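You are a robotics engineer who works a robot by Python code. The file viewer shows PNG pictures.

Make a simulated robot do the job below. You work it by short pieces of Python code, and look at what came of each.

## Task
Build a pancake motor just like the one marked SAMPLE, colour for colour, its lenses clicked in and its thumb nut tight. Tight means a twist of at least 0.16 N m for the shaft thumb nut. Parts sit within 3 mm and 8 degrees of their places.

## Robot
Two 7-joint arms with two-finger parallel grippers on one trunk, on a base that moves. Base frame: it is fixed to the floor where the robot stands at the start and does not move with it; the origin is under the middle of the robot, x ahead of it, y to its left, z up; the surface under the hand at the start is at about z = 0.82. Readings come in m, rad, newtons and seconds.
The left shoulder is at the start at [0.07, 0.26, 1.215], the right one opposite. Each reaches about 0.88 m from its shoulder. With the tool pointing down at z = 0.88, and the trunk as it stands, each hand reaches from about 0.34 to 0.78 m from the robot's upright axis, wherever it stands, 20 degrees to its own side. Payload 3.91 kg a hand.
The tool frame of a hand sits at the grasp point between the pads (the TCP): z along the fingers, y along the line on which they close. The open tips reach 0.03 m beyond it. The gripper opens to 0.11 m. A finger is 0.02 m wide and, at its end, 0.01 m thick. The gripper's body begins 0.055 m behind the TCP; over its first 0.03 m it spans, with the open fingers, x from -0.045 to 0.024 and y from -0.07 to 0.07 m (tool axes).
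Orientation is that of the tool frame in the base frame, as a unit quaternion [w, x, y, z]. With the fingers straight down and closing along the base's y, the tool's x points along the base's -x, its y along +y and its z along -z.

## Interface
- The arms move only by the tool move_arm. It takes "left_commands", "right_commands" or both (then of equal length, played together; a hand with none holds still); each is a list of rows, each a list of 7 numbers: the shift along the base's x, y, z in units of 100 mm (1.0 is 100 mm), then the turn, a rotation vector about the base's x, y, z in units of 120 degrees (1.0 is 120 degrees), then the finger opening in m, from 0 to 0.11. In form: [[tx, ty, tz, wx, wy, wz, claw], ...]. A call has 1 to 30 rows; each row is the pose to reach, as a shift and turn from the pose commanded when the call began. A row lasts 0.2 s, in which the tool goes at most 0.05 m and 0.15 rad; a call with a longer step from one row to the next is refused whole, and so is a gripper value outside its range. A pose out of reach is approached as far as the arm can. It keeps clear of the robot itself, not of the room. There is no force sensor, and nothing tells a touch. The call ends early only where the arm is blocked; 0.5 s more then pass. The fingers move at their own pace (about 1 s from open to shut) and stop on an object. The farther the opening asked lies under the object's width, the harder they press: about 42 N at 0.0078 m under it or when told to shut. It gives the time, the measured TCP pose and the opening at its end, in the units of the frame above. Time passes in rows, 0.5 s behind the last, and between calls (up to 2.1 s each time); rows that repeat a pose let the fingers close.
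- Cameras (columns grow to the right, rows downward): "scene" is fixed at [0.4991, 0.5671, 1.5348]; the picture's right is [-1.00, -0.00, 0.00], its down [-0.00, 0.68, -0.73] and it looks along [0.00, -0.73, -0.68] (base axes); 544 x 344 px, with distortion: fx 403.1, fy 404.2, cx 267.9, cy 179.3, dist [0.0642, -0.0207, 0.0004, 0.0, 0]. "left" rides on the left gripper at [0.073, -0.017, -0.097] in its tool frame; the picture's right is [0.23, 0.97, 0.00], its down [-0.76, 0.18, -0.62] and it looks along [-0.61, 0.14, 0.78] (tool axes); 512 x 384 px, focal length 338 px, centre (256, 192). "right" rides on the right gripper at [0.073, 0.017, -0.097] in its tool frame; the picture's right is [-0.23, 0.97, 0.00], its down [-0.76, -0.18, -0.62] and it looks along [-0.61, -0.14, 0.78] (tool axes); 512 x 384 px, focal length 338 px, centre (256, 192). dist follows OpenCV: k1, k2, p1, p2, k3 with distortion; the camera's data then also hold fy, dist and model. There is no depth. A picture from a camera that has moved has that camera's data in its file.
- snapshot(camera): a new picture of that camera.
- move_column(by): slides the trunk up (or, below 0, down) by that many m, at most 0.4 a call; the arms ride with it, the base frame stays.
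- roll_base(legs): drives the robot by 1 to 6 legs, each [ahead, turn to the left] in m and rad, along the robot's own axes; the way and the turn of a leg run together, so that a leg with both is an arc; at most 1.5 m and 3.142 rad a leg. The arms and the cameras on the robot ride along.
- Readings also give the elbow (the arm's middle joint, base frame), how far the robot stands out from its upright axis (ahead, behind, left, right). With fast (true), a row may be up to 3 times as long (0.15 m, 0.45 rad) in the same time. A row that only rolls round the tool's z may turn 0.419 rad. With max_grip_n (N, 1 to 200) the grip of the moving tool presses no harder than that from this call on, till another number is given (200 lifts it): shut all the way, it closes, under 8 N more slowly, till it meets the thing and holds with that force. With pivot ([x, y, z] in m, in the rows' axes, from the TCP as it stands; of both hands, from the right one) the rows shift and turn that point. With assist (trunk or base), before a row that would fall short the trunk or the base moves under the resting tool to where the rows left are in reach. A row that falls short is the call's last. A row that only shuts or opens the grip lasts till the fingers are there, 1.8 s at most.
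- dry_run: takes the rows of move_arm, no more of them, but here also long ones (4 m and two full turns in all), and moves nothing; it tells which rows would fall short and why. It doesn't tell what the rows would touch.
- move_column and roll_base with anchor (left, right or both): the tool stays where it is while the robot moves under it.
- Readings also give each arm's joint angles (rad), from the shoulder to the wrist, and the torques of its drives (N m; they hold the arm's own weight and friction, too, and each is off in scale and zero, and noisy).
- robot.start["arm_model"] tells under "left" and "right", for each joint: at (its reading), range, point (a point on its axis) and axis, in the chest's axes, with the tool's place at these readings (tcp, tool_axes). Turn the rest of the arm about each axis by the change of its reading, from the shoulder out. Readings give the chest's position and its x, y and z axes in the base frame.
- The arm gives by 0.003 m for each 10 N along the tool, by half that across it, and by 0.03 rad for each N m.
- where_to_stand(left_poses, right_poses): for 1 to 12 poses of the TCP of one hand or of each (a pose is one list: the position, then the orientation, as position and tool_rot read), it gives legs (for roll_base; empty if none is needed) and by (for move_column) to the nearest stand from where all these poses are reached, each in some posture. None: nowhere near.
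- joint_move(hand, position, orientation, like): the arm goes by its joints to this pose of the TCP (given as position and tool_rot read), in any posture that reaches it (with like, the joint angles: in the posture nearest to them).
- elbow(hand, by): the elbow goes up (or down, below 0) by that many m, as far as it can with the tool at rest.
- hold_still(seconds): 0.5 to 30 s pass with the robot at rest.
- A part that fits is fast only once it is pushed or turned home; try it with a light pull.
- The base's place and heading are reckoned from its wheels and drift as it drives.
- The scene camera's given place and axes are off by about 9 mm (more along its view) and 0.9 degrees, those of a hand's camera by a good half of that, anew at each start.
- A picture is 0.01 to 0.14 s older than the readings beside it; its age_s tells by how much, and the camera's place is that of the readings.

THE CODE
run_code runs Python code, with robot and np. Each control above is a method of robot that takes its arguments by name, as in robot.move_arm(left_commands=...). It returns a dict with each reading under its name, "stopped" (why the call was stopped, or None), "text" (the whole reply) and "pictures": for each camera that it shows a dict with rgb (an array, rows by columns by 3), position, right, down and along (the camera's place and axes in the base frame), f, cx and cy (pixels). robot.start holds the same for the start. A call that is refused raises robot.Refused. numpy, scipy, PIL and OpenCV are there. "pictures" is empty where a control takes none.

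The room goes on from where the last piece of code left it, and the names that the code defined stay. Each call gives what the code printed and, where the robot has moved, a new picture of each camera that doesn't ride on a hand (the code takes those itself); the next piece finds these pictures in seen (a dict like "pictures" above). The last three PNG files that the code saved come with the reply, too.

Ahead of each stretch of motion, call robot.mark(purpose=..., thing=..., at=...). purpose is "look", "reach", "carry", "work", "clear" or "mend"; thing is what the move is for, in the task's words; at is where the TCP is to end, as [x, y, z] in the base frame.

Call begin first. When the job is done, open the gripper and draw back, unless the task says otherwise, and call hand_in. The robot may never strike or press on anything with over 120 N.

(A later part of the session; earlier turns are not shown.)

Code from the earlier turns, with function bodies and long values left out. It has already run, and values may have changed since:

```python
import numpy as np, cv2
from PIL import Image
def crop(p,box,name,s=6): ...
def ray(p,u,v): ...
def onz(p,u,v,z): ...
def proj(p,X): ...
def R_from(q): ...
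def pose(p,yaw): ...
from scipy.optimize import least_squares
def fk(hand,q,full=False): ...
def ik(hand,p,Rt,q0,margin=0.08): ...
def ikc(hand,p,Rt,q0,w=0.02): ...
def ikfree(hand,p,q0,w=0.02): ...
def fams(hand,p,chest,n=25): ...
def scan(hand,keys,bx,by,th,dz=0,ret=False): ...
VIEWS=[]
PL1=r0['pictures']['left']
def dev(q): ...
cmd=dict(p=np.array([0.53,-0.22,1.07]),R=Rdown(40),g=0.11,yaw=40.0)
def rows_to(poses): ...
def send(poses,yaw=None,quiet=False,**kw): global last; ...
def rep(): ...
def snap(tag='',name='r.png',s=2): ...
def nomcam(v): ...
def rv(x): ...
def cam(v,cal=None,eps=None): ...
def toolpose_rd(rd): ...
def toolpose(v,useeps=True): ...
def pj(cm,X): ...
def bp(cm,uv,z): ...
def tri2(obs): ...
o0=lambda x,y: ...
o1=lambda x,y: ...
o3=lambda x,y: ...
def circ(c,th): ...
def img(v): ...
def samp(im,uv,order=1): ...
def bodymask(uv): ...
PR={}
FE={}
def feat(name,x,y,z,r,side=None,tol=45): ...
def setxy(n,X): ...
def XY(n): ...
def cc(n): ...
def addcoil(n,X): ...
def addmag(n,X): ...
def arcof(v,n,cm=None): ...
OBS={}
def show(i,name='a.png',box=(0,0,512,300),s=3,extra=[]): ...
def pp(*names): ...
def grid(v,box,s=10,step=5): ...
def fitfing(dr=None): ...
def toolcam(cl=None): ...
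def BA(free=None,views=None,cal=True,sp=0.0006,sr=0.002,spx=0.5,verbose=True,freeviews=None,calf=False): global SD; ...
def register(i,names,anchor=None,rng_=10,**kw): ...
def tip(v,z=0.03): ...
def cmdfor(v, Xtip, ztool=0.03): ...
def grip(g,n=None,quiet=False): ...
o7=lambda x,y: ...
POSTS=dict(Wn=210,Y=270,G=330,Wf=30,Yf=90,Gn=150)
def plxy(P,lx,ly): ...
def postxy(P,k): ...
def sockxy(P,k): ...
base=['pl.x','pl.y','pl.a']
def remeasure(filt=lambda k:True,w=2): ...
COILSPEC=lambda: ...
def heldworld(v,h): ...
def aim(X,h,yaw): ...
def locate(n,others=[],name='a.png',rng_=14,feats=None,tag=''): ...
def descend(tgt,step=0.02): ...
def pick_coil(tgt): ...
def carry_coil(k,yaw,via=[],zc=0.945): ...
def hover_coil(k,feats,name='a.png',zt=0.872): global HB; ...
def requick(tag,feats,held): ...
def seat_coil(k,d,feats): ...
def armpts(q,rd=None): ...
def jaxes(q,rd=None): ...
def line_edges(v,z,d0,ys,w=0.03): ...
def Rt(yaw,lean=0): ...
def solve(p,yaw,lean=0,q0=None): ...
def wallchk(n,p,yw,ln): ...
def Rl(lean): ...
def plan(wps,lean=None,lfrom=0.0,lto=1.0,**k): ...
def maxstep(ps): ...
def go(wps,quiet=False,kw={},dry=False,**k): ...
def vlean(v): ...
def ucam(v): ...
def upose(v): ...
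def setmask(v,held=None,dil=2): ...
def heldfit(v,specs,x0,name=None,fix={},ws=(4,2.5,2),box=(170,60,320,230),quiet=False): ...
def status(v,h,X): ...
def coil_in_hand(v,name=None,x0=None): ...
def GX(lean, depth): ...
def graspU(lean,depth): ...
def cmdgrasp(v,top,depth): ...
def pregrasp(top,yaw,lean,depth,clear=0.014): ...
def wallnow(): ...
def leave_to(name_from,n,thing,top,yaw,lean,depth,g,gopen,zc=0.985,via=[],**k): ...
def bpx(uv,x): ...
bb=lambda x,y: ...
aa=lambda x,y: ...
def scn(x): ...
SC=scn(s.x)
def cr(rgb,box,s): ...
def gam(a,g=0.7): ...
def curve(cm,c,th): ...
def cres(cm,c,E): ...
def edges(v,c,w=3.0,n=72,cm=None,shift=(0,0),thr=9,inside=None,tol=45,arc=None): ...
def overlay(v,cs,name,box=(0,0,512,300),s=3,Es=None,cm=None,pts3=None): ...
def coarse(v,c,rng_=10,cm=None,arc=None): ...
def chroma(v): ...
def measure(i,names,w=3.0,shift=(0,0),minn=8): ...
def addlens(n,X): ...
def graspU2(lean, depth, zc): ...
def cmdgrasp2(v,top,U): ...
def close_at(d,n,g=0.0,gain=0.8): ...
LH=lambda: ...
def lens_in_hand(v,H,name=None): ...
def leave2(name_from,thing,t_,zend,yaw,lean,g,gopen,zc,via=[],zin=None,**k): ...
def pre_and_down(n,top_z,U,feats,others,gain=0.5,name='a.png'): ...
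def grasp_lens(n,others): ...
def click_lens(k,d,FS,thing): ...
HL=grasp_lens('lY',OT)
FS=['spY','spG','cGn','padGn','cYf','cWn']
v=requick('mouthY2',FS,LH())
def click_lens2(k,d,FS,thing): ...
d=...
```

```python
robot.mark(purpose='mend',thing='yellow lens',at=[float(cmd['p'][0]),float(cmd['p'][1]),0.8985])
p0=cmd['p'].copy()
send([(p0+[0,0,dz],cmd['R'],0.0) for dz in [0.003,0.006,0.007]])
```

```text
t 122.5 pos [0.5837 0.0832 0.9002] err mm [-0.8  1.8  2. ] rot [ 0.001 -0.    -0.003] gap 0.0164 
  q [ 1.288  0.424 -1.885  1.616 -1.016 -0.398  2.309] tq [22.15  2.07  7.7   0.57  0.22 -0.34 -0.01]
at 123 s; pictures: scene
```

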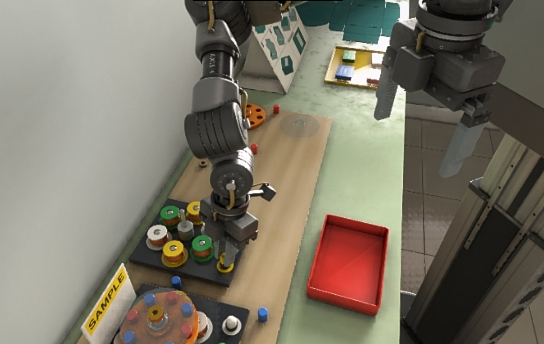

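```python
X=sockxy(PR,'Y')+[PR['pl.kz']]
v=requick('clearY',FS,LH());h=lens_in_hand(v,HL,'b.png');d=status(v,HL,X)
if np.hypot(d[0],d[1])<0.0016:
    robot.mark(purpose='work',thing='yellow lens',at=[float(cmd['p'][0]),float(cmd['p'][1]),0.887])
    p0=cmd['p']+[d[0]*0.8,d[1]*0.8,0]; g0=-d[2]-0.001
    send([(p0+[0,0,-g0*f_],cmd['R'],0.0) for f_ in [0.1,0.35,0.6,0.85,1.1]],quiet=True)
    v=requick('inY',FS,LH());h=lens_in_hand(v,HL);d=status(v,HL,X)
    if -d[2]<0.0025:
        pseat=np.r_[p0[:2],p0[2]-g0]
        send([(pseat+[0,0,-dz],cmd['R'],0.0) for dz in [0.005,0.009,0.012]],quiet=True)
        v=requick('pressY',FS,LH());h=lens_in_hand(v,HL);d=status(v,HL,X);rep()
        send([(pseat+[0,0,dz],cmd['R'],0.0) for dz in [-0.005,0.0,0.0028]],quiet=True)
        v=requick('pullY',FS,LH());h=lens_in_hand(v,HL,'b.png');d=status(v,HL,X);rep()
show(v['i'],'a.png',s=2);
```

```text
view 63 clearY
lens in hand (x fixed) [-4.15  0.18 32.06] [24, 11] dome res 1.17
true-cmd mm [-0.77  1.51  1.49] tilt [ 0.0005 -0.0017 -0.0033] target-held mm [  0.52  -1.28 -12.74]
view 64 inY
lens in hand (x fixed) [-4.15  0.17 31.96] [24, 11] dome res 0.99
true-cmd mm [-0.92  0.93  3.03] tilt [ 0.0002 -0.0011 -0.0035] target-held mm [ 0.27  0.33 -1.37]
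view 65 pressY
lens in hand (x fixed) [-4.15  0.13 31.24] [24, 12] dome res 1.02
true-cmd mm [-1.11  0.76 13.05] tilt [ 0.0094 -0.0086 -0.0037] target-held mm [ 0.23  0.21 -0.61]
t 124.8 pos [0.5826 0.0807 0.8874] err mm [-2.3  0.3 12.9] rot [ 0.01  -0.009 -0.002] gap 0.0167 
  q [ 1.258  0.426 -1.887  1.585 -0.979 -0.414  2.267] tq [10.87  2.61  0.89 -1.17 -0.23 -0.08  0.02]
view 66 pullY
lens in hand (x fixed) [-4.15  0.12 31.13] [24, 12] dome res 1.03
true-cmd mm [-0.85  0.97 -1.84] tilt [ 0.0021 -0.0003 -0.0022] target-held mm [ 0.23  0.23 -0.47]
t 125.7 pos [0.5829 0.0809 0.8874] err mm [-2.   0.5 -1.9] rot [ 0.    -0.003 -0.   ] gap 0.0165 
  q [ 1.274  0.421 -1.904  1.599 -0.984 -0.401  2.29 ] tq [24.61  1.54  8.65  0.25  0.32 -0.58  0.07]
at 126 s; pictures: scene, b.png, a.png
```

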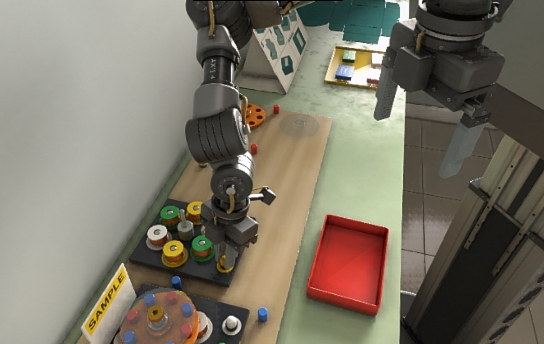

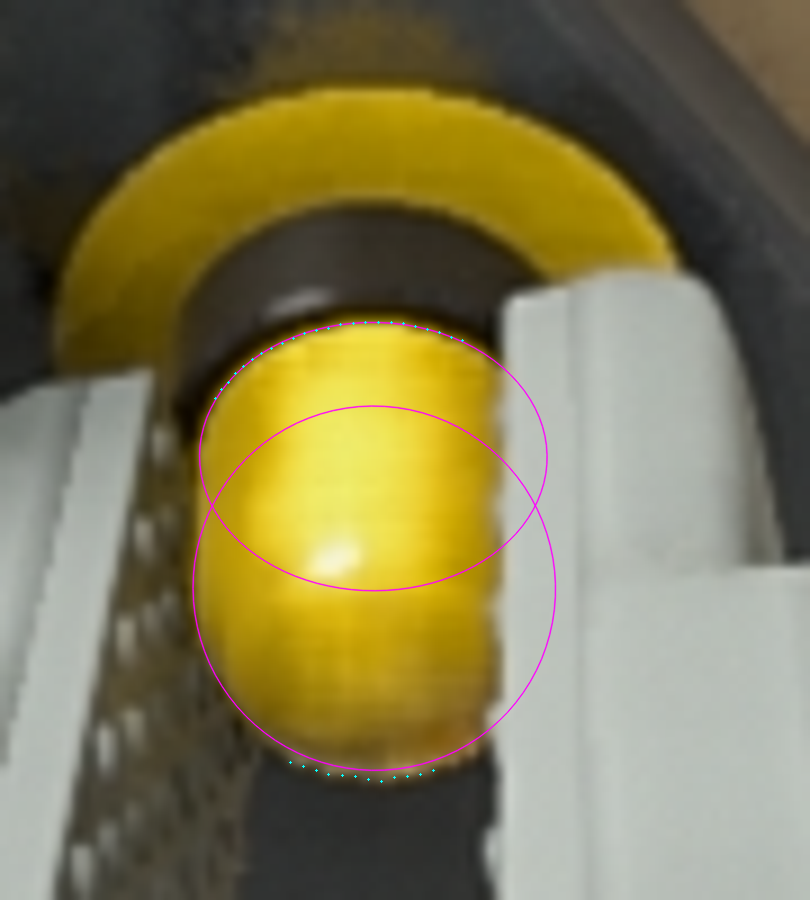

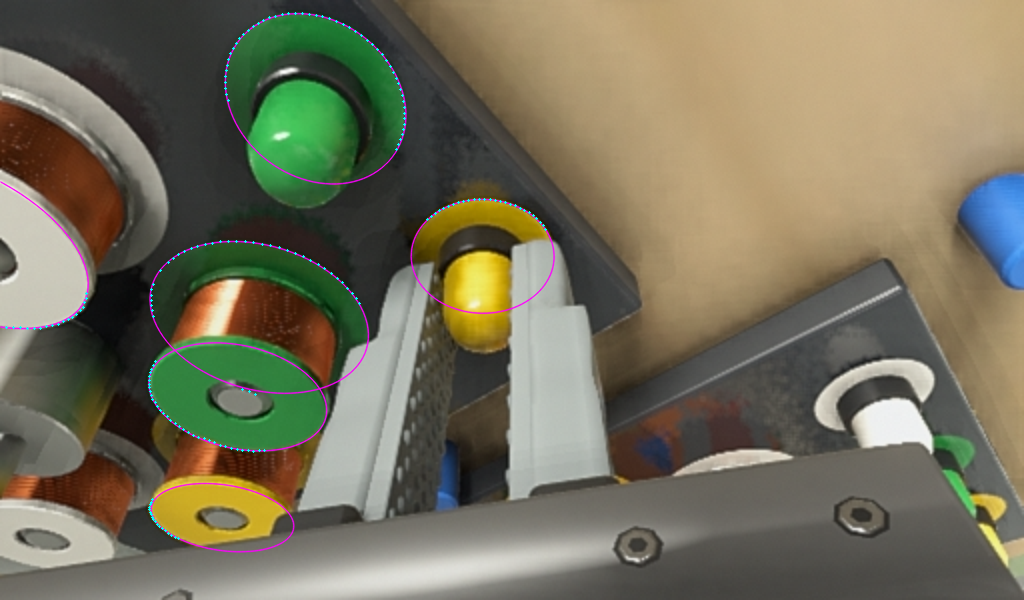

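```python
c11=cam(VIEWS[11])
pY=bp(c11,np.array([689,627])/3,PR['pl.z']);pW=bp(c11,np.array([857,636])/3,PR['pl.z']);print(pY,pW)
a_=np.arctan2(*(pY-pW)[1::-1])-np.radians(-30); print(np.degrees(a_))
PR.update({'sa.a':a_,'sa.x':pY[0]-0.0581*np.sin(a_),'sa.y':pY[1]+0.0581*np.cos(a_)})
def sview(P): return dict(P,**{'pl.x':P['sa.x'],'pl.y':P['sa.y'],'pl.a':P['sa.a']})
for n in ['padY','padWn','padG','padGn','spW','spG','spY','cY','cWn']:
    FE['S'+n]=dict(FE[n],keys=[{'pl.x':'sa.x','pl.y':'sa.y','pl.a':'sa.a'}.get(t,t) for t in FE[n]['keys']],fn=lambda P,f_=FE[n]['fn']:f_(sview(P)))
    if n[:2] in('pa','sp'): FE['S'+n]['side']=('bot',90)
for w in (4,2.5,2):
    measure(11,['SpadY','SpadWn','SpadG'],w=w);measure(14,['SpadY','SpadWn'],w=w);measure(34,['SpadY','SpadWn'],w=w);measure(56,['SspW','SpadWn'],w=w)
    BA(free=['sa.x','sa.y','sa.a'],cal=False,freeviews=[],views=[11,14,34,56],verbose=(w==2))
pp('sa')
PR.update({'sr.z0':0.8775,'ro.r':0.065,'sr.z':0.889})
def cS(z,r_): return np.array([PR['sa.x'],PR['sa.y'],z,r_])
ims=[show(11,None,(170,170,350,270),5,[cS(0.8775,0.065),cS(0.889,0.065)]),show(14,None,(332,140,512,280),5,[cS(0.8775,0.065),cS(0.889,0.065)])]
Image.fromarray(np.vstack(ims)).save('a.png')
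crop(PL1,(120,160,210,240),'b.png',14)
crop(robot.snapshot(camera='scene')['pictures']['scene'],(105,280,215,344),'c.png',12)
```

```text
[0.6647 0.176  0.8478] [0.6235 0.2169 0.8478]
-14.80407551547089
median |res| 0.114 bad: []
sa.a=-0.2571±1.4  sa.x=0.6818±0.1  sa.y=0.2342±0.1
at 126 s; pictures: a.png, b.png, c.png
```

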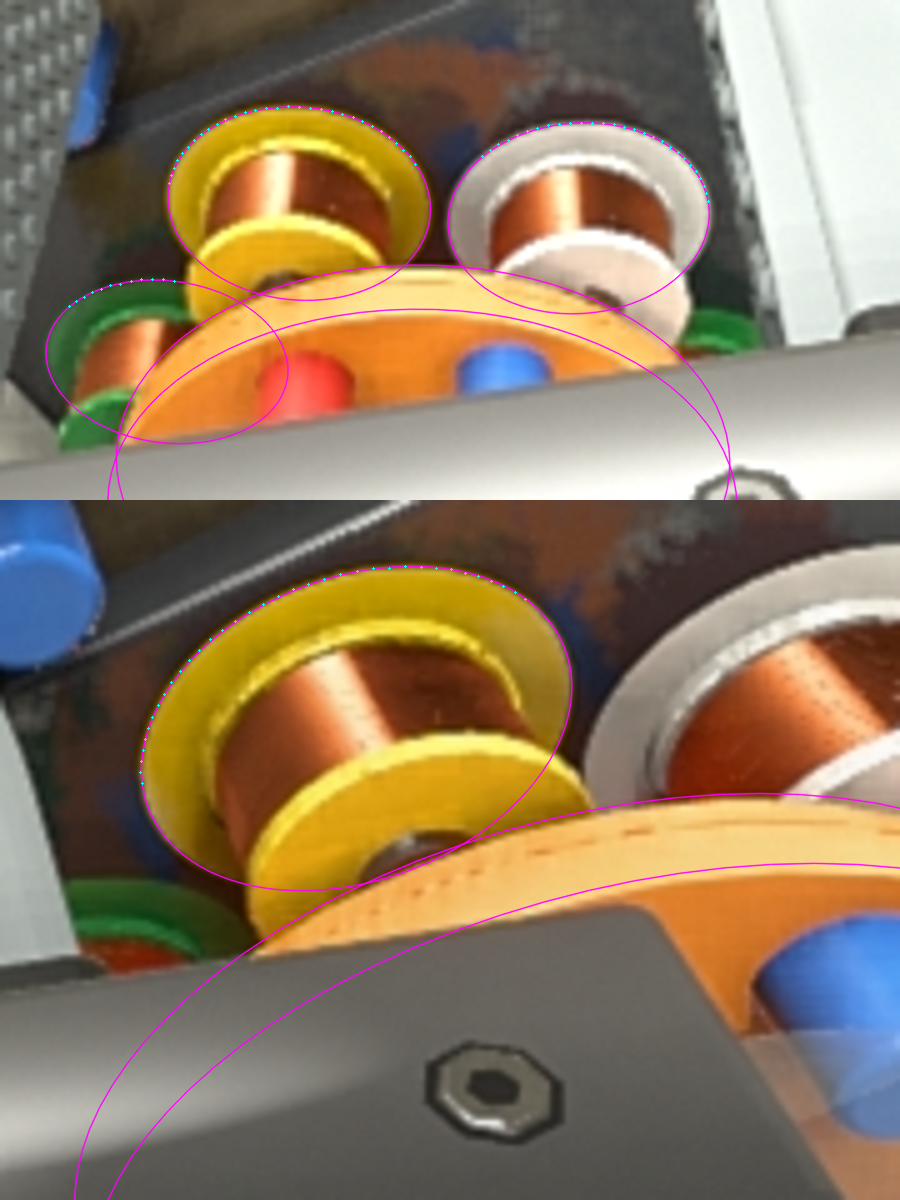

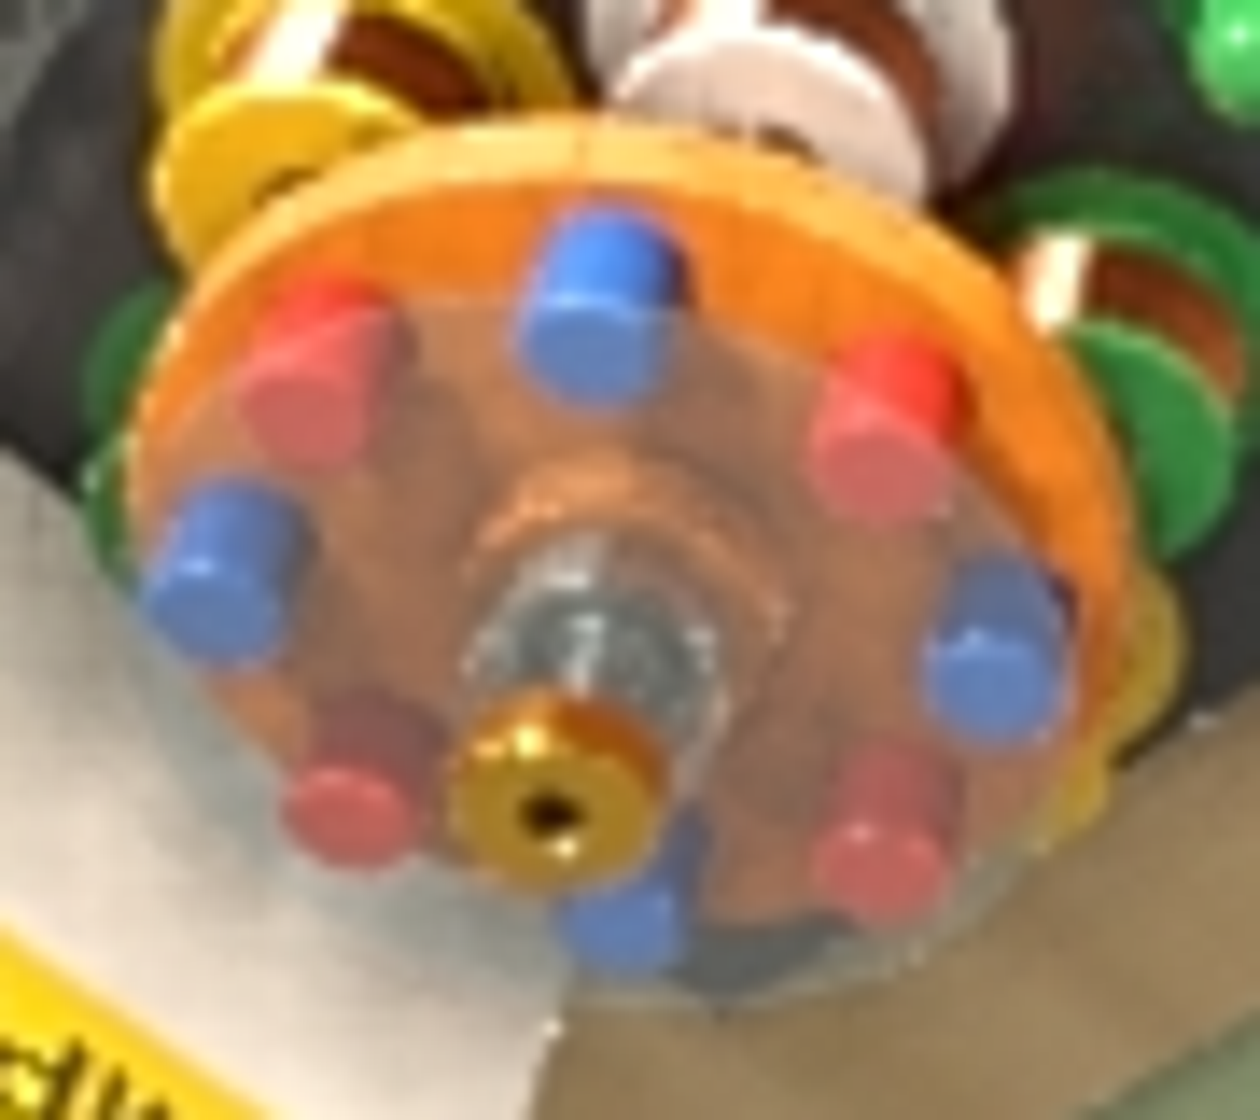

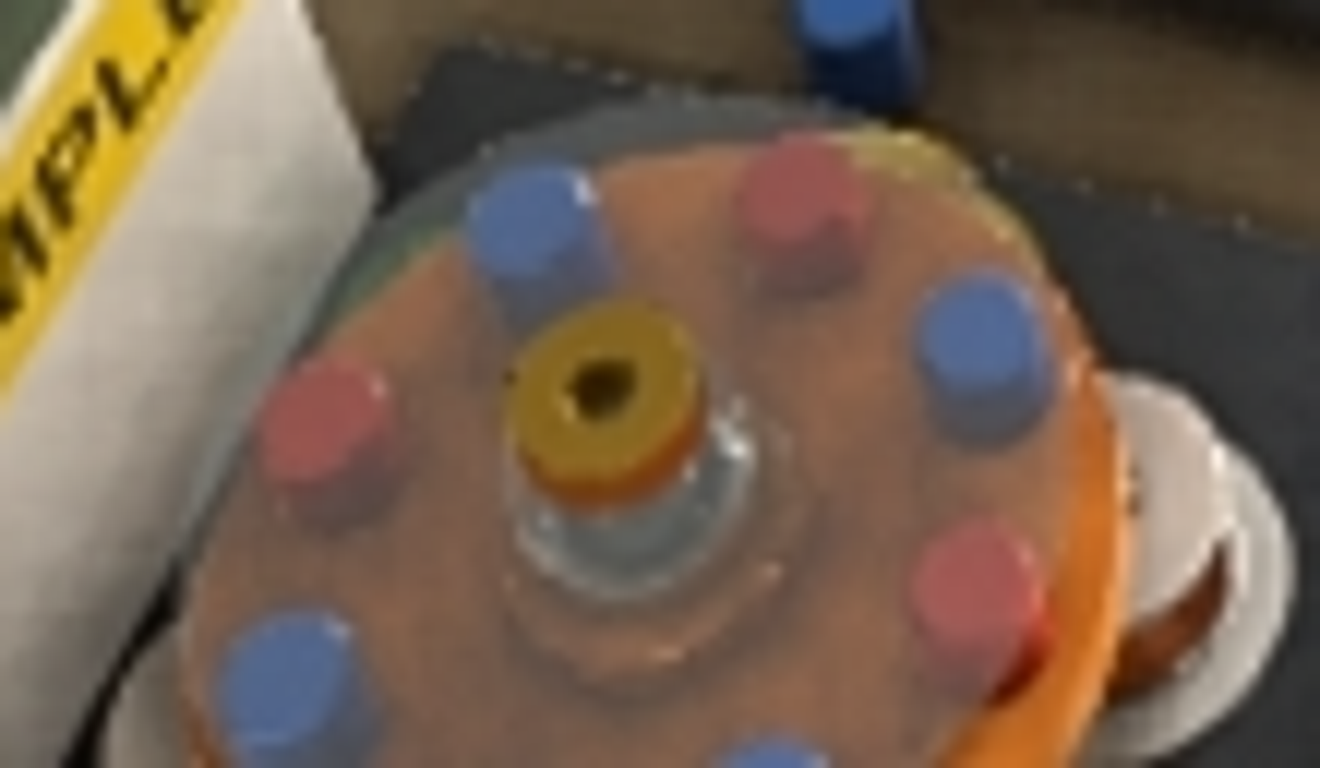

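```python
cpx=lambda x,y:np.array([105+x/12-0.46,280+y/12-0.46])
MP=[(532,222),(797,190),(978,338),(975,582),(287,675),(322,420)];ks=[0,-1,-2,-3,2,1]
def f(x): return np.ravel([proj(SC,[x[3]+x[0]*np.cos(x[1]+k*np.pi/4),x[4]+x[0]*np.sin(x[1]+k*np.pi/4),x[2]])-cpx(*u) for u,k in zip(MP,ks)]).tolist()+[(x[3]-PR['sa.x'])/0.0005,(x[4]-PR['sa.y'])/0.0005]
s=least_squares(f,[0.048,-1,0.905,PR['sa.x'],PR['sa.y']]);print(s.x,np.degrees(s.x[1]-PR['sa.a']),np.abs(s.fun).max())
for z in (0.93,0.935,0.94): print(z,onz(SC,*cpx(601,388),z))
# loose rotor
PR.update({'ro.x':0.5741,'ro.y':-0.4549,'ro.a':0.0,'ro.R':0.048,'ro.z':0.846,'ro.hr':0.0095,'ro.z0':0.8325})
c54=cam(VIEWS[54])
hs=[bp(c54,np.array(u)/2,0.846) for u in[(65,170),(95,310)]];print(hs,[np.degrees(np.arctan2(*(h[:2]-[0.5741,-0.4549])[::-1])) for h in hs],[np.linalg.norm(h[:2]-[0.5741,-0.4549]) for h in hs])
```

```text
[ 0.0491 -1.038   0.903   0.6819  0.2343] -44.744117537415775 0.4795594133231589
0.93 [0.6838 0.2322 0.93  ]
0.935 [0.6823 0.2349 0.935 ]
0.94 [0.6808 0.2376 0.94  ]
[array([ 0.5848, -0.4064,  0.846 ]), array([ 0.614 , -0.4289,  0.846 ])] [np.float64(77.59612476922084), np.float64(33.0686695830005)] [np.float64(0.04965931166301451), np.float64(0.047654187358109036)]
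at 126 s; pictures: none, as the robot has not moved
```

```python
B1=onz(SC,860/3,281/3,0.821);B2=onz(SC,697/3,258/3,0.821);print(B1,B2)
tn=np.cross(B2-B1,[0,0,1]);tn/=np.linalg.norm(tn)
o,dd=ray(SC,722/3,22/3);Tp=o+dd*((B1-o)@tn)/(dd@tn);print('top',Tp,'normal',tn)
for n,p,yw in [('rotor',(0.574,-0.455,0.88),10),('rotorhi',(0.574,-0.455,0.98),10),('red4',(0.4765,-0.485,0.875),10),('cover',(0.41,-0.416,0.87),10)]:
    q,e,m=solve(p,yw,0,q0=np.array([1.2,1.4,-1.95,1.8,-0.7,-0.3,2.3]));P_,A_,pp_=armpts(q)
    print(n,q.round(2),e.round(3),'elbow',pp_[3].round(3),'j5',pp_[4].round(3),'dist to stand side',((pp_[3:5]-B1)@tn).round(3))
def rofe(pre):
    for k in range(8):
        FE[f'{pre}h{k}']=dict(keys=[pre+'.x',pre+'.y',pre+'.a','ro.R',pre+'.z','ro.hr'],fn=lambda P,k=k:np.array([P[pre+'.x']+P['ro.R']*np.cos(P[pre+'.a']+k*np.pi/4),P[pre+'.y']+P['ro.R']*np.sin(P[pre+'.a']+k*np.pi/4),P[pre+'.z'],P['ro.hr']]),side=None,tol=0)
    feat(pre+'top',pre+'.x',pre+'.y',pre+'.z','ro.r',side=('top',85),tol=0)
    FE[pre+'bot']=dict(keys=[pre+'.x',pre+'.y',pre+'.z','ro.t','ro.r'],fn=lambda P:np.array([P[pre+'.x'],P[pre+'.y'],P[pre+'.z']-P['ro.t'],P['ro.r']]),side=('bot',80),tol=0)
PR.update({'ro.a':np.radians(32.5),'ro.R':0.049,'ro.t':0.013});rofe('ro')
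RH=[f'roh{k}' for k in range(8)]
for w in (5,3,2):
    for i in (53,54,55): measure(i,['roh0','roh1','roh7','rotop'],w=w)
    measure(32,['roh2','rotop'],w=w)
    BA(free=['ro.x','ro.y','ro.a','ro.R','ro.z','ro.hr','ro.r'],cal=False,freeviews=[],views=[53,54,55],verbose=(w==2))
pp('ro');show(54,'a.png',(0,0,256,220),4);overlay(VIEWS[32],[cc(n) for n in RH+['rotop','robot']],'b.png',(0,0,256,300),4);
```

```text
[ 0.4386 -0.6106  0.821 ] [ 0.6231 -0.6559  0.821 ]
top [ 0.5831 -0.6461  1.0857] normal [-0.2385 -0.9711  0.    ]
rotor [ 0.26  1.47 -1.02  1.54 -0.8  -0.08  1.85] 0.0 elbow [ 0.418 -0.516  1.311] j5 [ 0.577 -0.46   1.147] dist to stand side [-0.087 -0.179]
rotorhi [ 0.26  1.68 -0.92  1.76 -0.91 -0.01  1.96] 0.0 elbow [ 0.404 -0.529  1.391] j5 [ 0.574 -0.456  1.248] dist to stand side [-0.071 -0.183]
red4 [ 0.02  1.62 -1.21  1.75 -0.38 -0.12  1.91] 0.0 elbow [ 0.402 -0.53   1.359] j5 [ 0.481 -0.493  1.142] dist to stand side [-0.069 -0.124]
cover [-0.04  1.59 -1.25  2.02 -0.31 -0.41  1.97] 0.0 elbow [ 0.4   -0.531  1.346] j5 [ 0.427 -0.442  1.131] dist to stand side [-0.068 -0.161]
median |res| 0.214 bad: [((54, 'lY'), 0.8), ((55, 'lY'), 1.2)]
ro.r=0.0630±0.2  ro.x=0.5732±0.1  ro.y=-0.4542±0.4  ro.a=0.5283±1.2  ro.R=0.0483±0.2  ro.z=0.8454±0.4  ro.hr=0.0092±0.0  ro.z0=0.8325  ro.t=0.0130
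at 126 s; pictures: a.png, b.png
```

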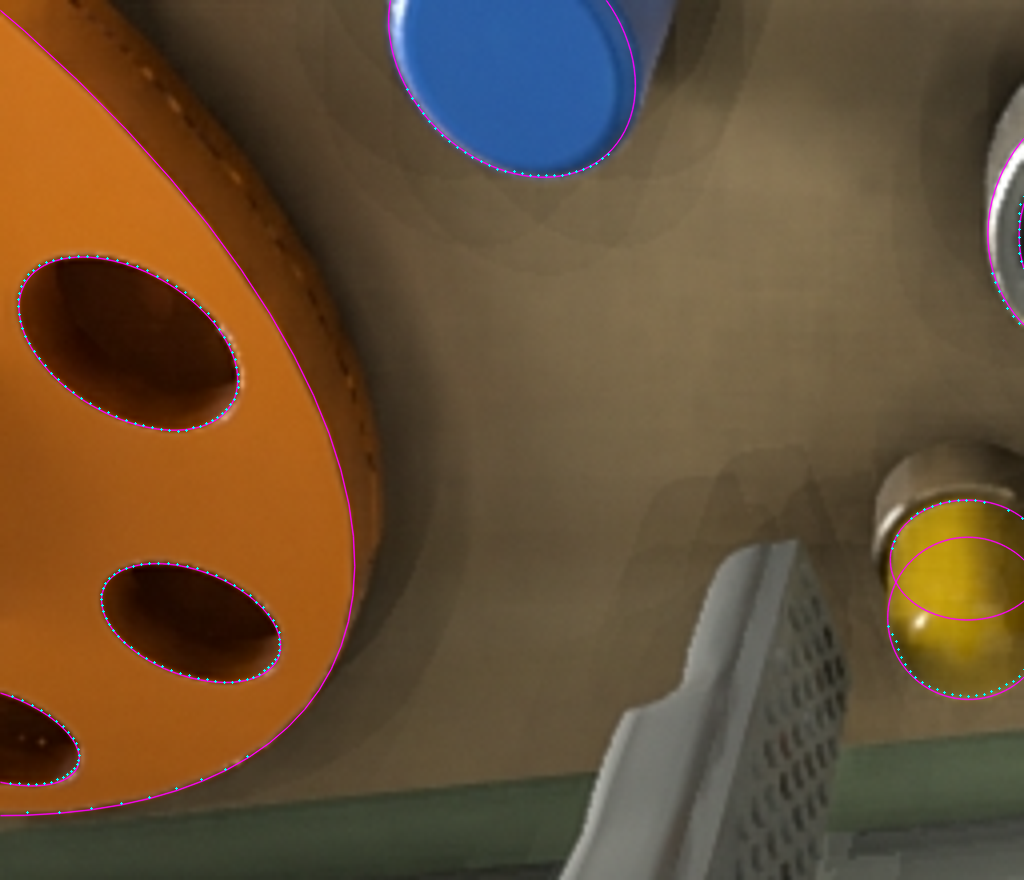

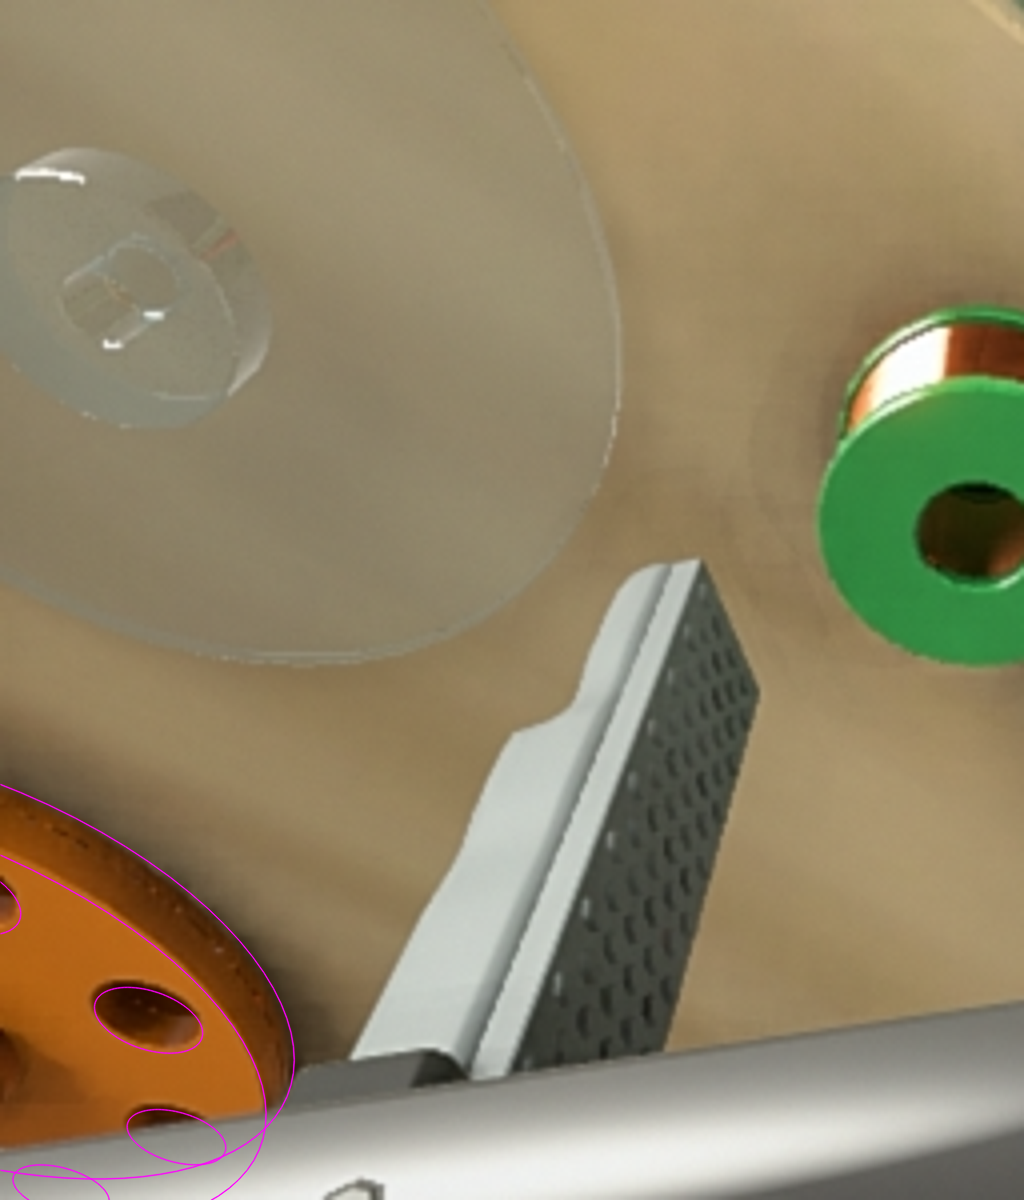

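```python
t_=np.array([PR['ro.x'],PR['ro.y'],0.912])
leave2('yellow lens','rotor',t_,0.878,15,0,0.056,0.03,0.945,yfrom=0.35,lfrom=0.2,lto=0.8,gfrom=0.4)
```

```text
t 130.7 pos [ 0.5727 -0.4539  0.9129] err mm [-0.5  0.3  0.9] rot [ 0.    -0.002  0.001] gap 0.0555 
  q [ 1.222  1.546 -1.991  1.635 -0.803 -0.052  1.822] tq [ 7.32  8.13  5.66 -1.5   0.08 -0.41  0.01]
wall ext [0.62  0.738 0.731]
at 131 s; pictures: scene
```

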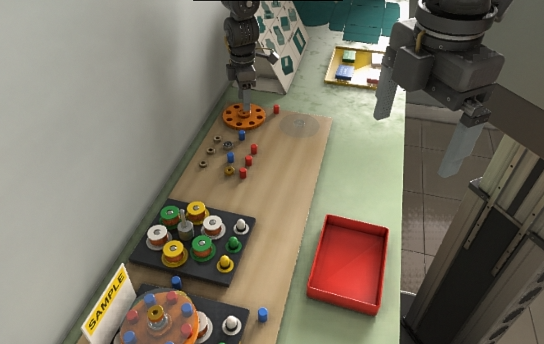

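```python
v=snap('prerotor',None);i=v['i'];setmask(v)
for w in (5,3,2):
    measure(i,RH+['rotop','robot','blue1','blue1b'],w=w)
    remeasure(lambda k:k[1][:2]=='ro' and k[0]!=i)
    BA(free=['ro.x','ro.y','ro.a','ro.R','ro.z','ro.hr','ro.r','ro.t'],cal=False,freeviews=[i],views=[53,54,55,i],verbose=(w==2),sp=0.0008)
pp('ro');show(i,'a.png',extra=[[PR['ro.x'],PR['ro.y'],0.855,0.02],[PR['ro.x'],PR['ro.y'],0.855,0.0143]]);crop(v['rgb'],(180,60,310,190),'b.png',8)
```

```text
view 67 prerotor
median |res| 0.197 bad: [((54, 'lY'), 0.8), ((55, 'lY'), 1.2)]
 eps 67 [-0.7  0.7 -1.6 -0.8 -0.5 -0.4]
ro.r=0.0635±0.1  ro.x=0.5734±0.1  ro.y=-0.4555±0.2  ro.a=0.5290±1.0  ro.R=0.0487±0.1  ro.z=0.8443±0.2  ro.hr=0.0093±0.0  ro.z0=0.8325  ro.t=0.0003±0.9
at 131 s; pictures: a.png, b.png
```

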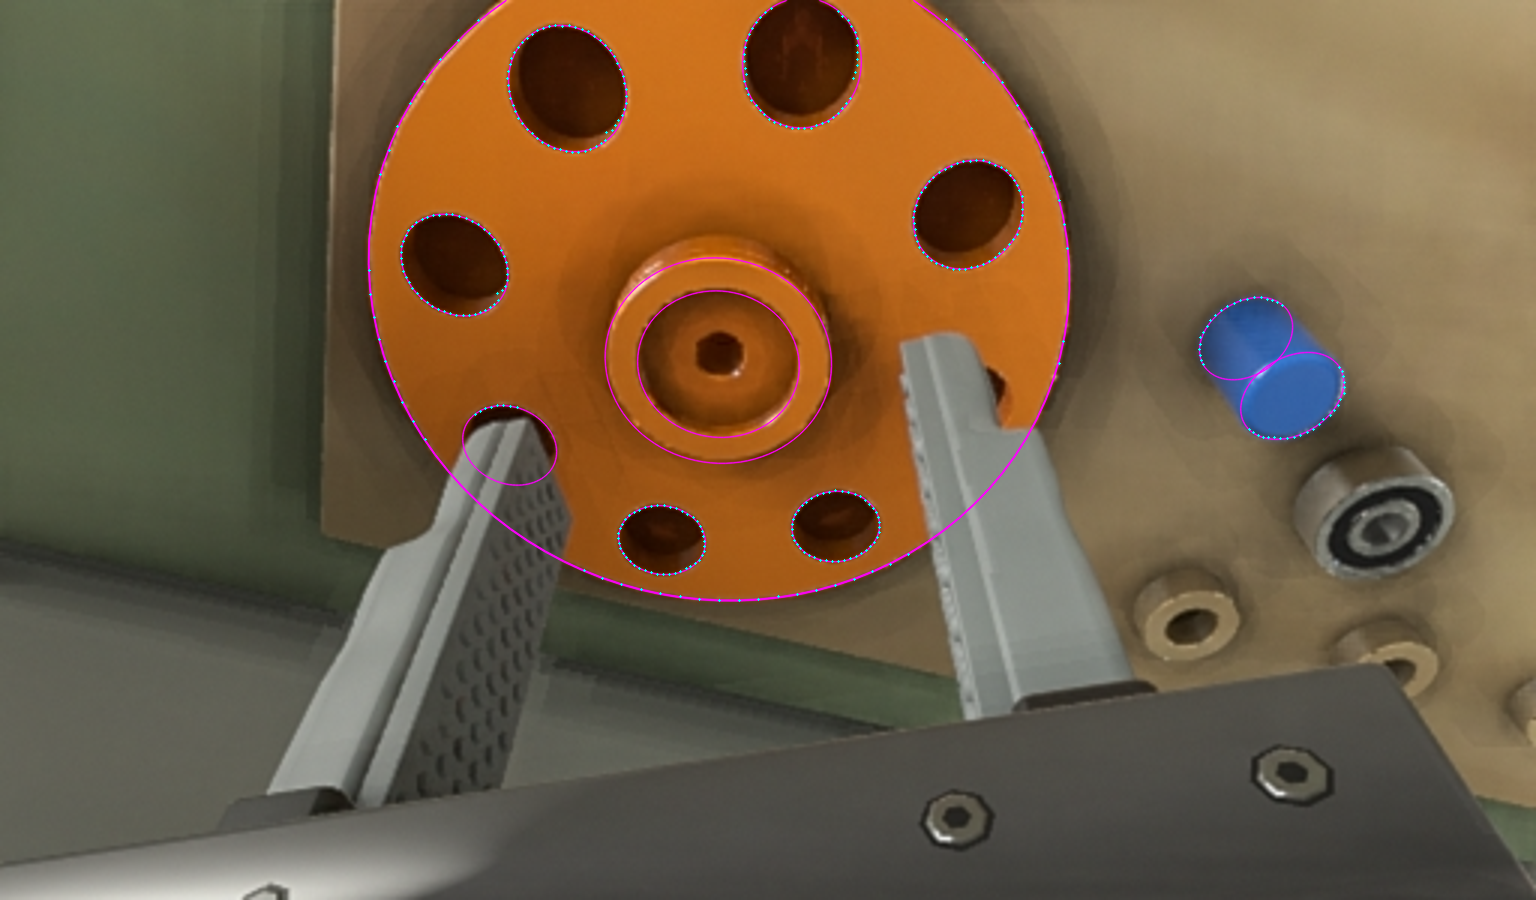

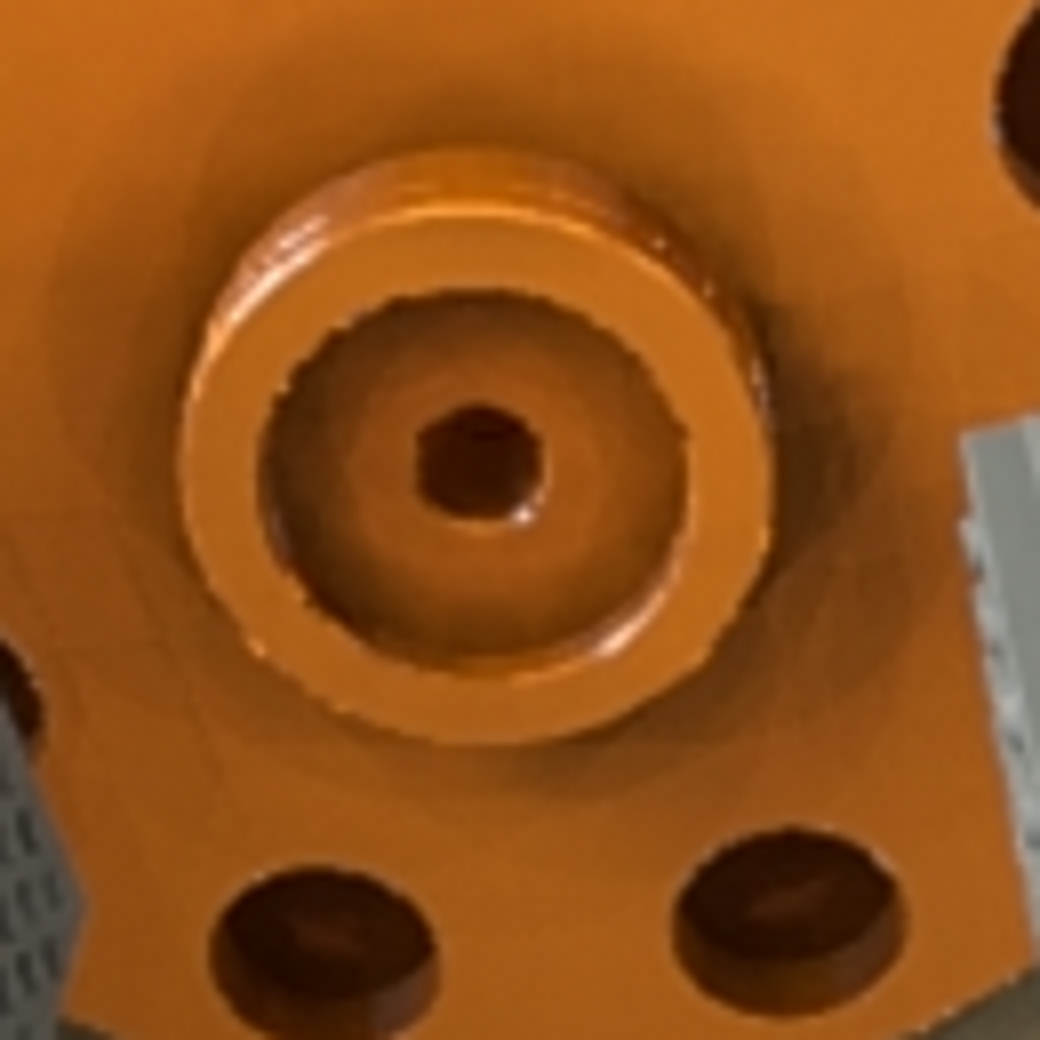

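```python
PR['ro.t']=0.012
OBS.pop((67,'robot'),None)
PR.update({'ro.hubz':0.011,'ro.hubr':0.020,'ro.pr':0.0144,'ro.fz':0.006,'ro.br':0.0044})
def hubfe(pre):
    FE[pre+'hub']=dict(keys=[pre+'.x',pre+'.y',pre+'.z','ro.hubz','ro.hubr'],fn=lambda P:np.array([P[pre+'.x'],P[pre+'.y'],P[pre+'.z']+P['ro.hubz'],P['ro.hubr']]),side=('top',100),tol=0)
    FE[pre+'pock']=dict(keys=[pre+'.x',pre+'.y',pre+'.z','ro.hubz','ro.pr'],fn=lambda P:np.array([P[pre+'.x'],P[pre+'.y'],P[pre+'.z']+P['ro.hubz'],P['ro.pr']]),side=('bot',100),tol=0)
    FE[pre+'bore']=dict(keys=[pre+'.x',pre+'.y',pre+'.z','ro.fz','ro.br'],fn=lambda P:np.array([P[pre+'.x'],P[pre+'.y'],P[pre+'.z']+P['ro.fz'],P['ro.br']]),side=None,tol=0)
hubfe('ro')
for w in (2.5,1.5):
    measure(67,['rohub','ropock','robore'],w=w)
    BA(free=['ro.hubz','ro.hubr','ro.pr','ro.fz','ro.br'],cal=False,freeviews=[],views=[67],verbose=False)
pp('ro.')
def fakecam(p,yaw,lean=0):
    A=Rt(yaw,lean).as_matrix(); C_,M_,f_=toolcam(); return (np.array(p)+A@C_,A@M_,f_)
def simview(p,yaw,held,g,lean=0,names=None):
    v=dict(rgb=np.full((384,512,3),90,np.uint8),rd={'right_finger_gap':g},cmd={'lean':lean}); setmask(v,held)
    v['rgb'][v['mask']]=(160,120,60)
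    U=np.stack(np.meshgrid(np.arange(512),np.arange(384)),-1); v['rgb'][~bodymask(U)]=30
    names=names or ['c'+k for k in POSTS]+['pad'+k for k in POSTS]+['spW','spG','spY','shaft','blue3','blue4','red1','nut','SpadY','SpadWn','SspW']
    cm=fakecam(p,yaw,lean)
    return overlay(v,[cc(n) for n in names if ((cc(n)[:3]-cm[0])@cm[1])[2]>0.05],None,s=1,cm=cm)
ims=[simview((PR['pl.x'],PR['pl.y'],0.977),yw,[(0,0,0.032,0.044,0.064)],0.04) for yw in (13.6,35,58.6,80,103.6,125)]
Image.fromarray(np.vstack([np.hstack(ims[:3]),np.hstack(ims[3:])])).save('a.png')
```

```text
ro.r=0.0635  ro.x=0.5734  ro.y=-0.4555  ro.a=0.5290  ro.R=0.0487  ro.z=0.8443  ro.hr=0.0093  ro.z0=0.8325  ro.t=0.0120  ro.hubz=0.0095±0.3  ro.hubr=0.0198±0.2  ro.pr=0.0143±0.1  ro.fz=0.0054±0.2  ro.br=0.0043±0.1
at 131 s; pictures: a.png
```

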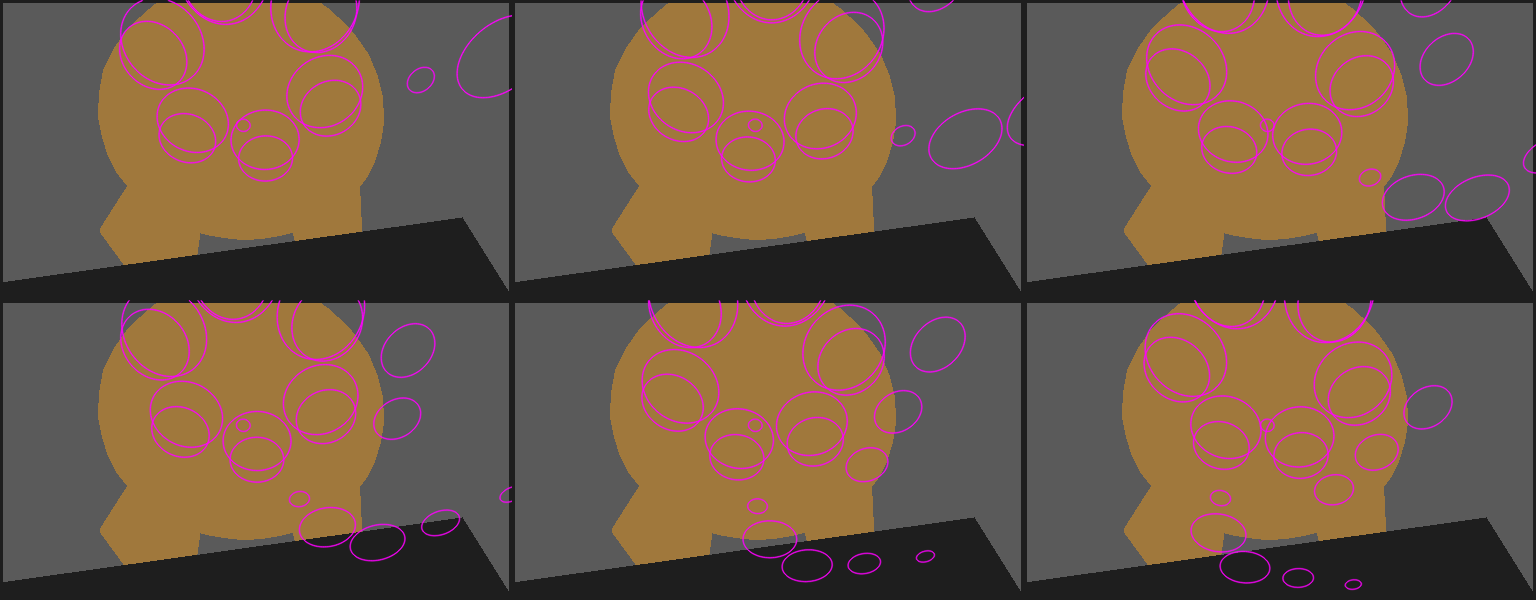

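```python
_curve4=curve; _cres45=cres; _measure=measure
def curve(cm,c,th):
    if len(c)==6:
        t=(np.asarray(th)/(2*np.pi))[:,None]; return np.array(c[:3])*(1-t)+np.array(c[3:])*t
    return _curve4(cm,c,th)
def cres(cm,c,E):
    if len(c)!=6: return _cres45(cm,c,E)
    C_,M_,f_=cm; n_=np.cross((np.array(c[:3])-C_)@M_,(np.array(c[3:])-C_)@M_); n_/=np.hypot(n_[0],n_[1])
    return (E[:,0]-256)*n_[0]+(E[:,1]-192)*n_[1]+f_*n_[2]
def ledges(v,c,w,cm,n=60,thr=14):
    th=np.linspace(0.04,0.96,n)*2*np.pi; X=curve(cm,c,th); keep=((X-cm[0])@cm[1])[:,2]>0.04
    if keep.sum()<2: return np.zeros((0,2))
    uv=pj(cm,X[keep]); t=uv[-1]-uv[0]; t/=np.linalg.norm(t); nr=np.array([t[1],-t[0]])
    s=np.arange(-w-1,w+1.01,0.25); im=img(v)
    pr=sum(samp(im,uv[:,None]+s[None,:,None]*nr+k*t) for k in(-1,0,1))/3
    g=np.linalg.norm(pr[:,4:]-pr[:,:-4],axis=2); sg=s[2:-2]; j=g[:,2:-2].argmax(1)+2; I=np.arange(len(uv))
    idx=np.clip(j[:,None]+np.arange(-4,5),0,len(sg)-1); gg=np.maximum(g[I[:,None],idx]-0.5*g[I,j][:,None],0)
    E=uv+((gg*sg[idx]).sum(1)/np.maximum(gg.sum(1),1e-6))[:,None]*nr
    ok=(g[I,j]>thr)&(j>2)&(j<len(sg)-3)&bodymask(E)&~v['mask'][np.clip(E[:,1].round().astype(int),0,383),np.clip(E[:,0].round().astype(int),0,511)]
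    return E[ok]
def measure(i,names,w=3.0,shift=(0,0),minn=8):
    for n in names:
        if len(cc(n))==6:
            E=ledges(VIEWS[i],cc(n),w,cam(VIEWS[i]))
            if len(E)>=minn: OBS[(i,n)]=E
            else: OBS.pop((i,n),None)
        else: _measure(i,[n],w,shift,minn)
def loc(X): 
    d_=np.array(X)[:2]-[PR['pl.x'],PR['pl.y']]; c_,s_=np.cos(PR['pl.a']),np.sin(PR['pl.a']); return np.array([c_*d_[0]+s_*d_[1],-s_*d_[0]+c_*d_[1]])
c7=cam(VIEWS[7]);print([loc(bp(c7,np.array(u)/3,PR['pl.z'])) for u in[(184,313),(1029,45),(1100,628)]])
PR.update({'pl.xb':0.090,'pl.xf':-0.130,'pl.yl':0.090,'pl.yr':-0.090,'pl.ez':0.847})
def ln(name,keys,fn): FE[name]=dict(keys=base+keys+['pl.ez'],fn=fn,side=None,tol=0)
ln('Lback',['pl.xb'],lambda P:np.r_[plxy(P,P['pl.xb'],-0.088),P['pl.ez'],plxy(P,P['pl.xb'],0.088),P['pl.ez']])
ln('Lleft',['pl.yl'],lambda P:np.r_[plxy(P,-0.128,P['pl.yl']),P['pl.ez'],plxy(P,0.088,P['pl.yl']),P['pl.ez']])
ln('Lright',['pl.yr'],lambda P:np.r_[plxy(P,-0.128,P['pl.yr']),P['pl.ez'],plxy(P,0.088,P['pl.yr']),P['pl.ez']])
ln('Lfront',['pl.xf'],lambda P:np.r_[plxy(P,P['pl.xf'],-0.088),P['pl.ez'],plxy(P,P['pl.xf'],0.088),P['pl.ez']])
LV={7:['Lback','Lleft','Lfront'],8:['Lback','Lfront'],11:['Lleft'],14:['Lback','Lleft'],24:['Lback'],29:['Lleft'],34:['Lleft'],17:['Lback'],56:['Lleft']}
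for w in (5,2.5,2):
    for i,ns in LV.items(): measure(i,ns,w=w)
    BA(free=['pl.xb','pl.xf','pl.yl','pl.ez'],cal=False,freeviews=[],views=list(LV),verbose=(w==2))
pp('pl.x','pl.y','pl.e');show(7,'a.png');show(14,'b.png');
```

```text
[array([ 0.0875, -0.0885]), array([-0.1296, -0.0893]), array([-0.1293,  0.0888])]
median |res| 0.119 bad: [((11, 'Lleft'), 0.7), ((14, 'Lleft'), 0.7), ((34, 'Lleft'), 0.8)]
pl.x=0.6772  pl.y=0.0068  pl.xb=0.0896±0.4  pl.xf=-0.1297±0.1  pl.yl=0.0901±0.3  pl.yr=-0.0900  pl.ez=0.8463±0.4
at 131 s; pictures: a.png, b.png
```

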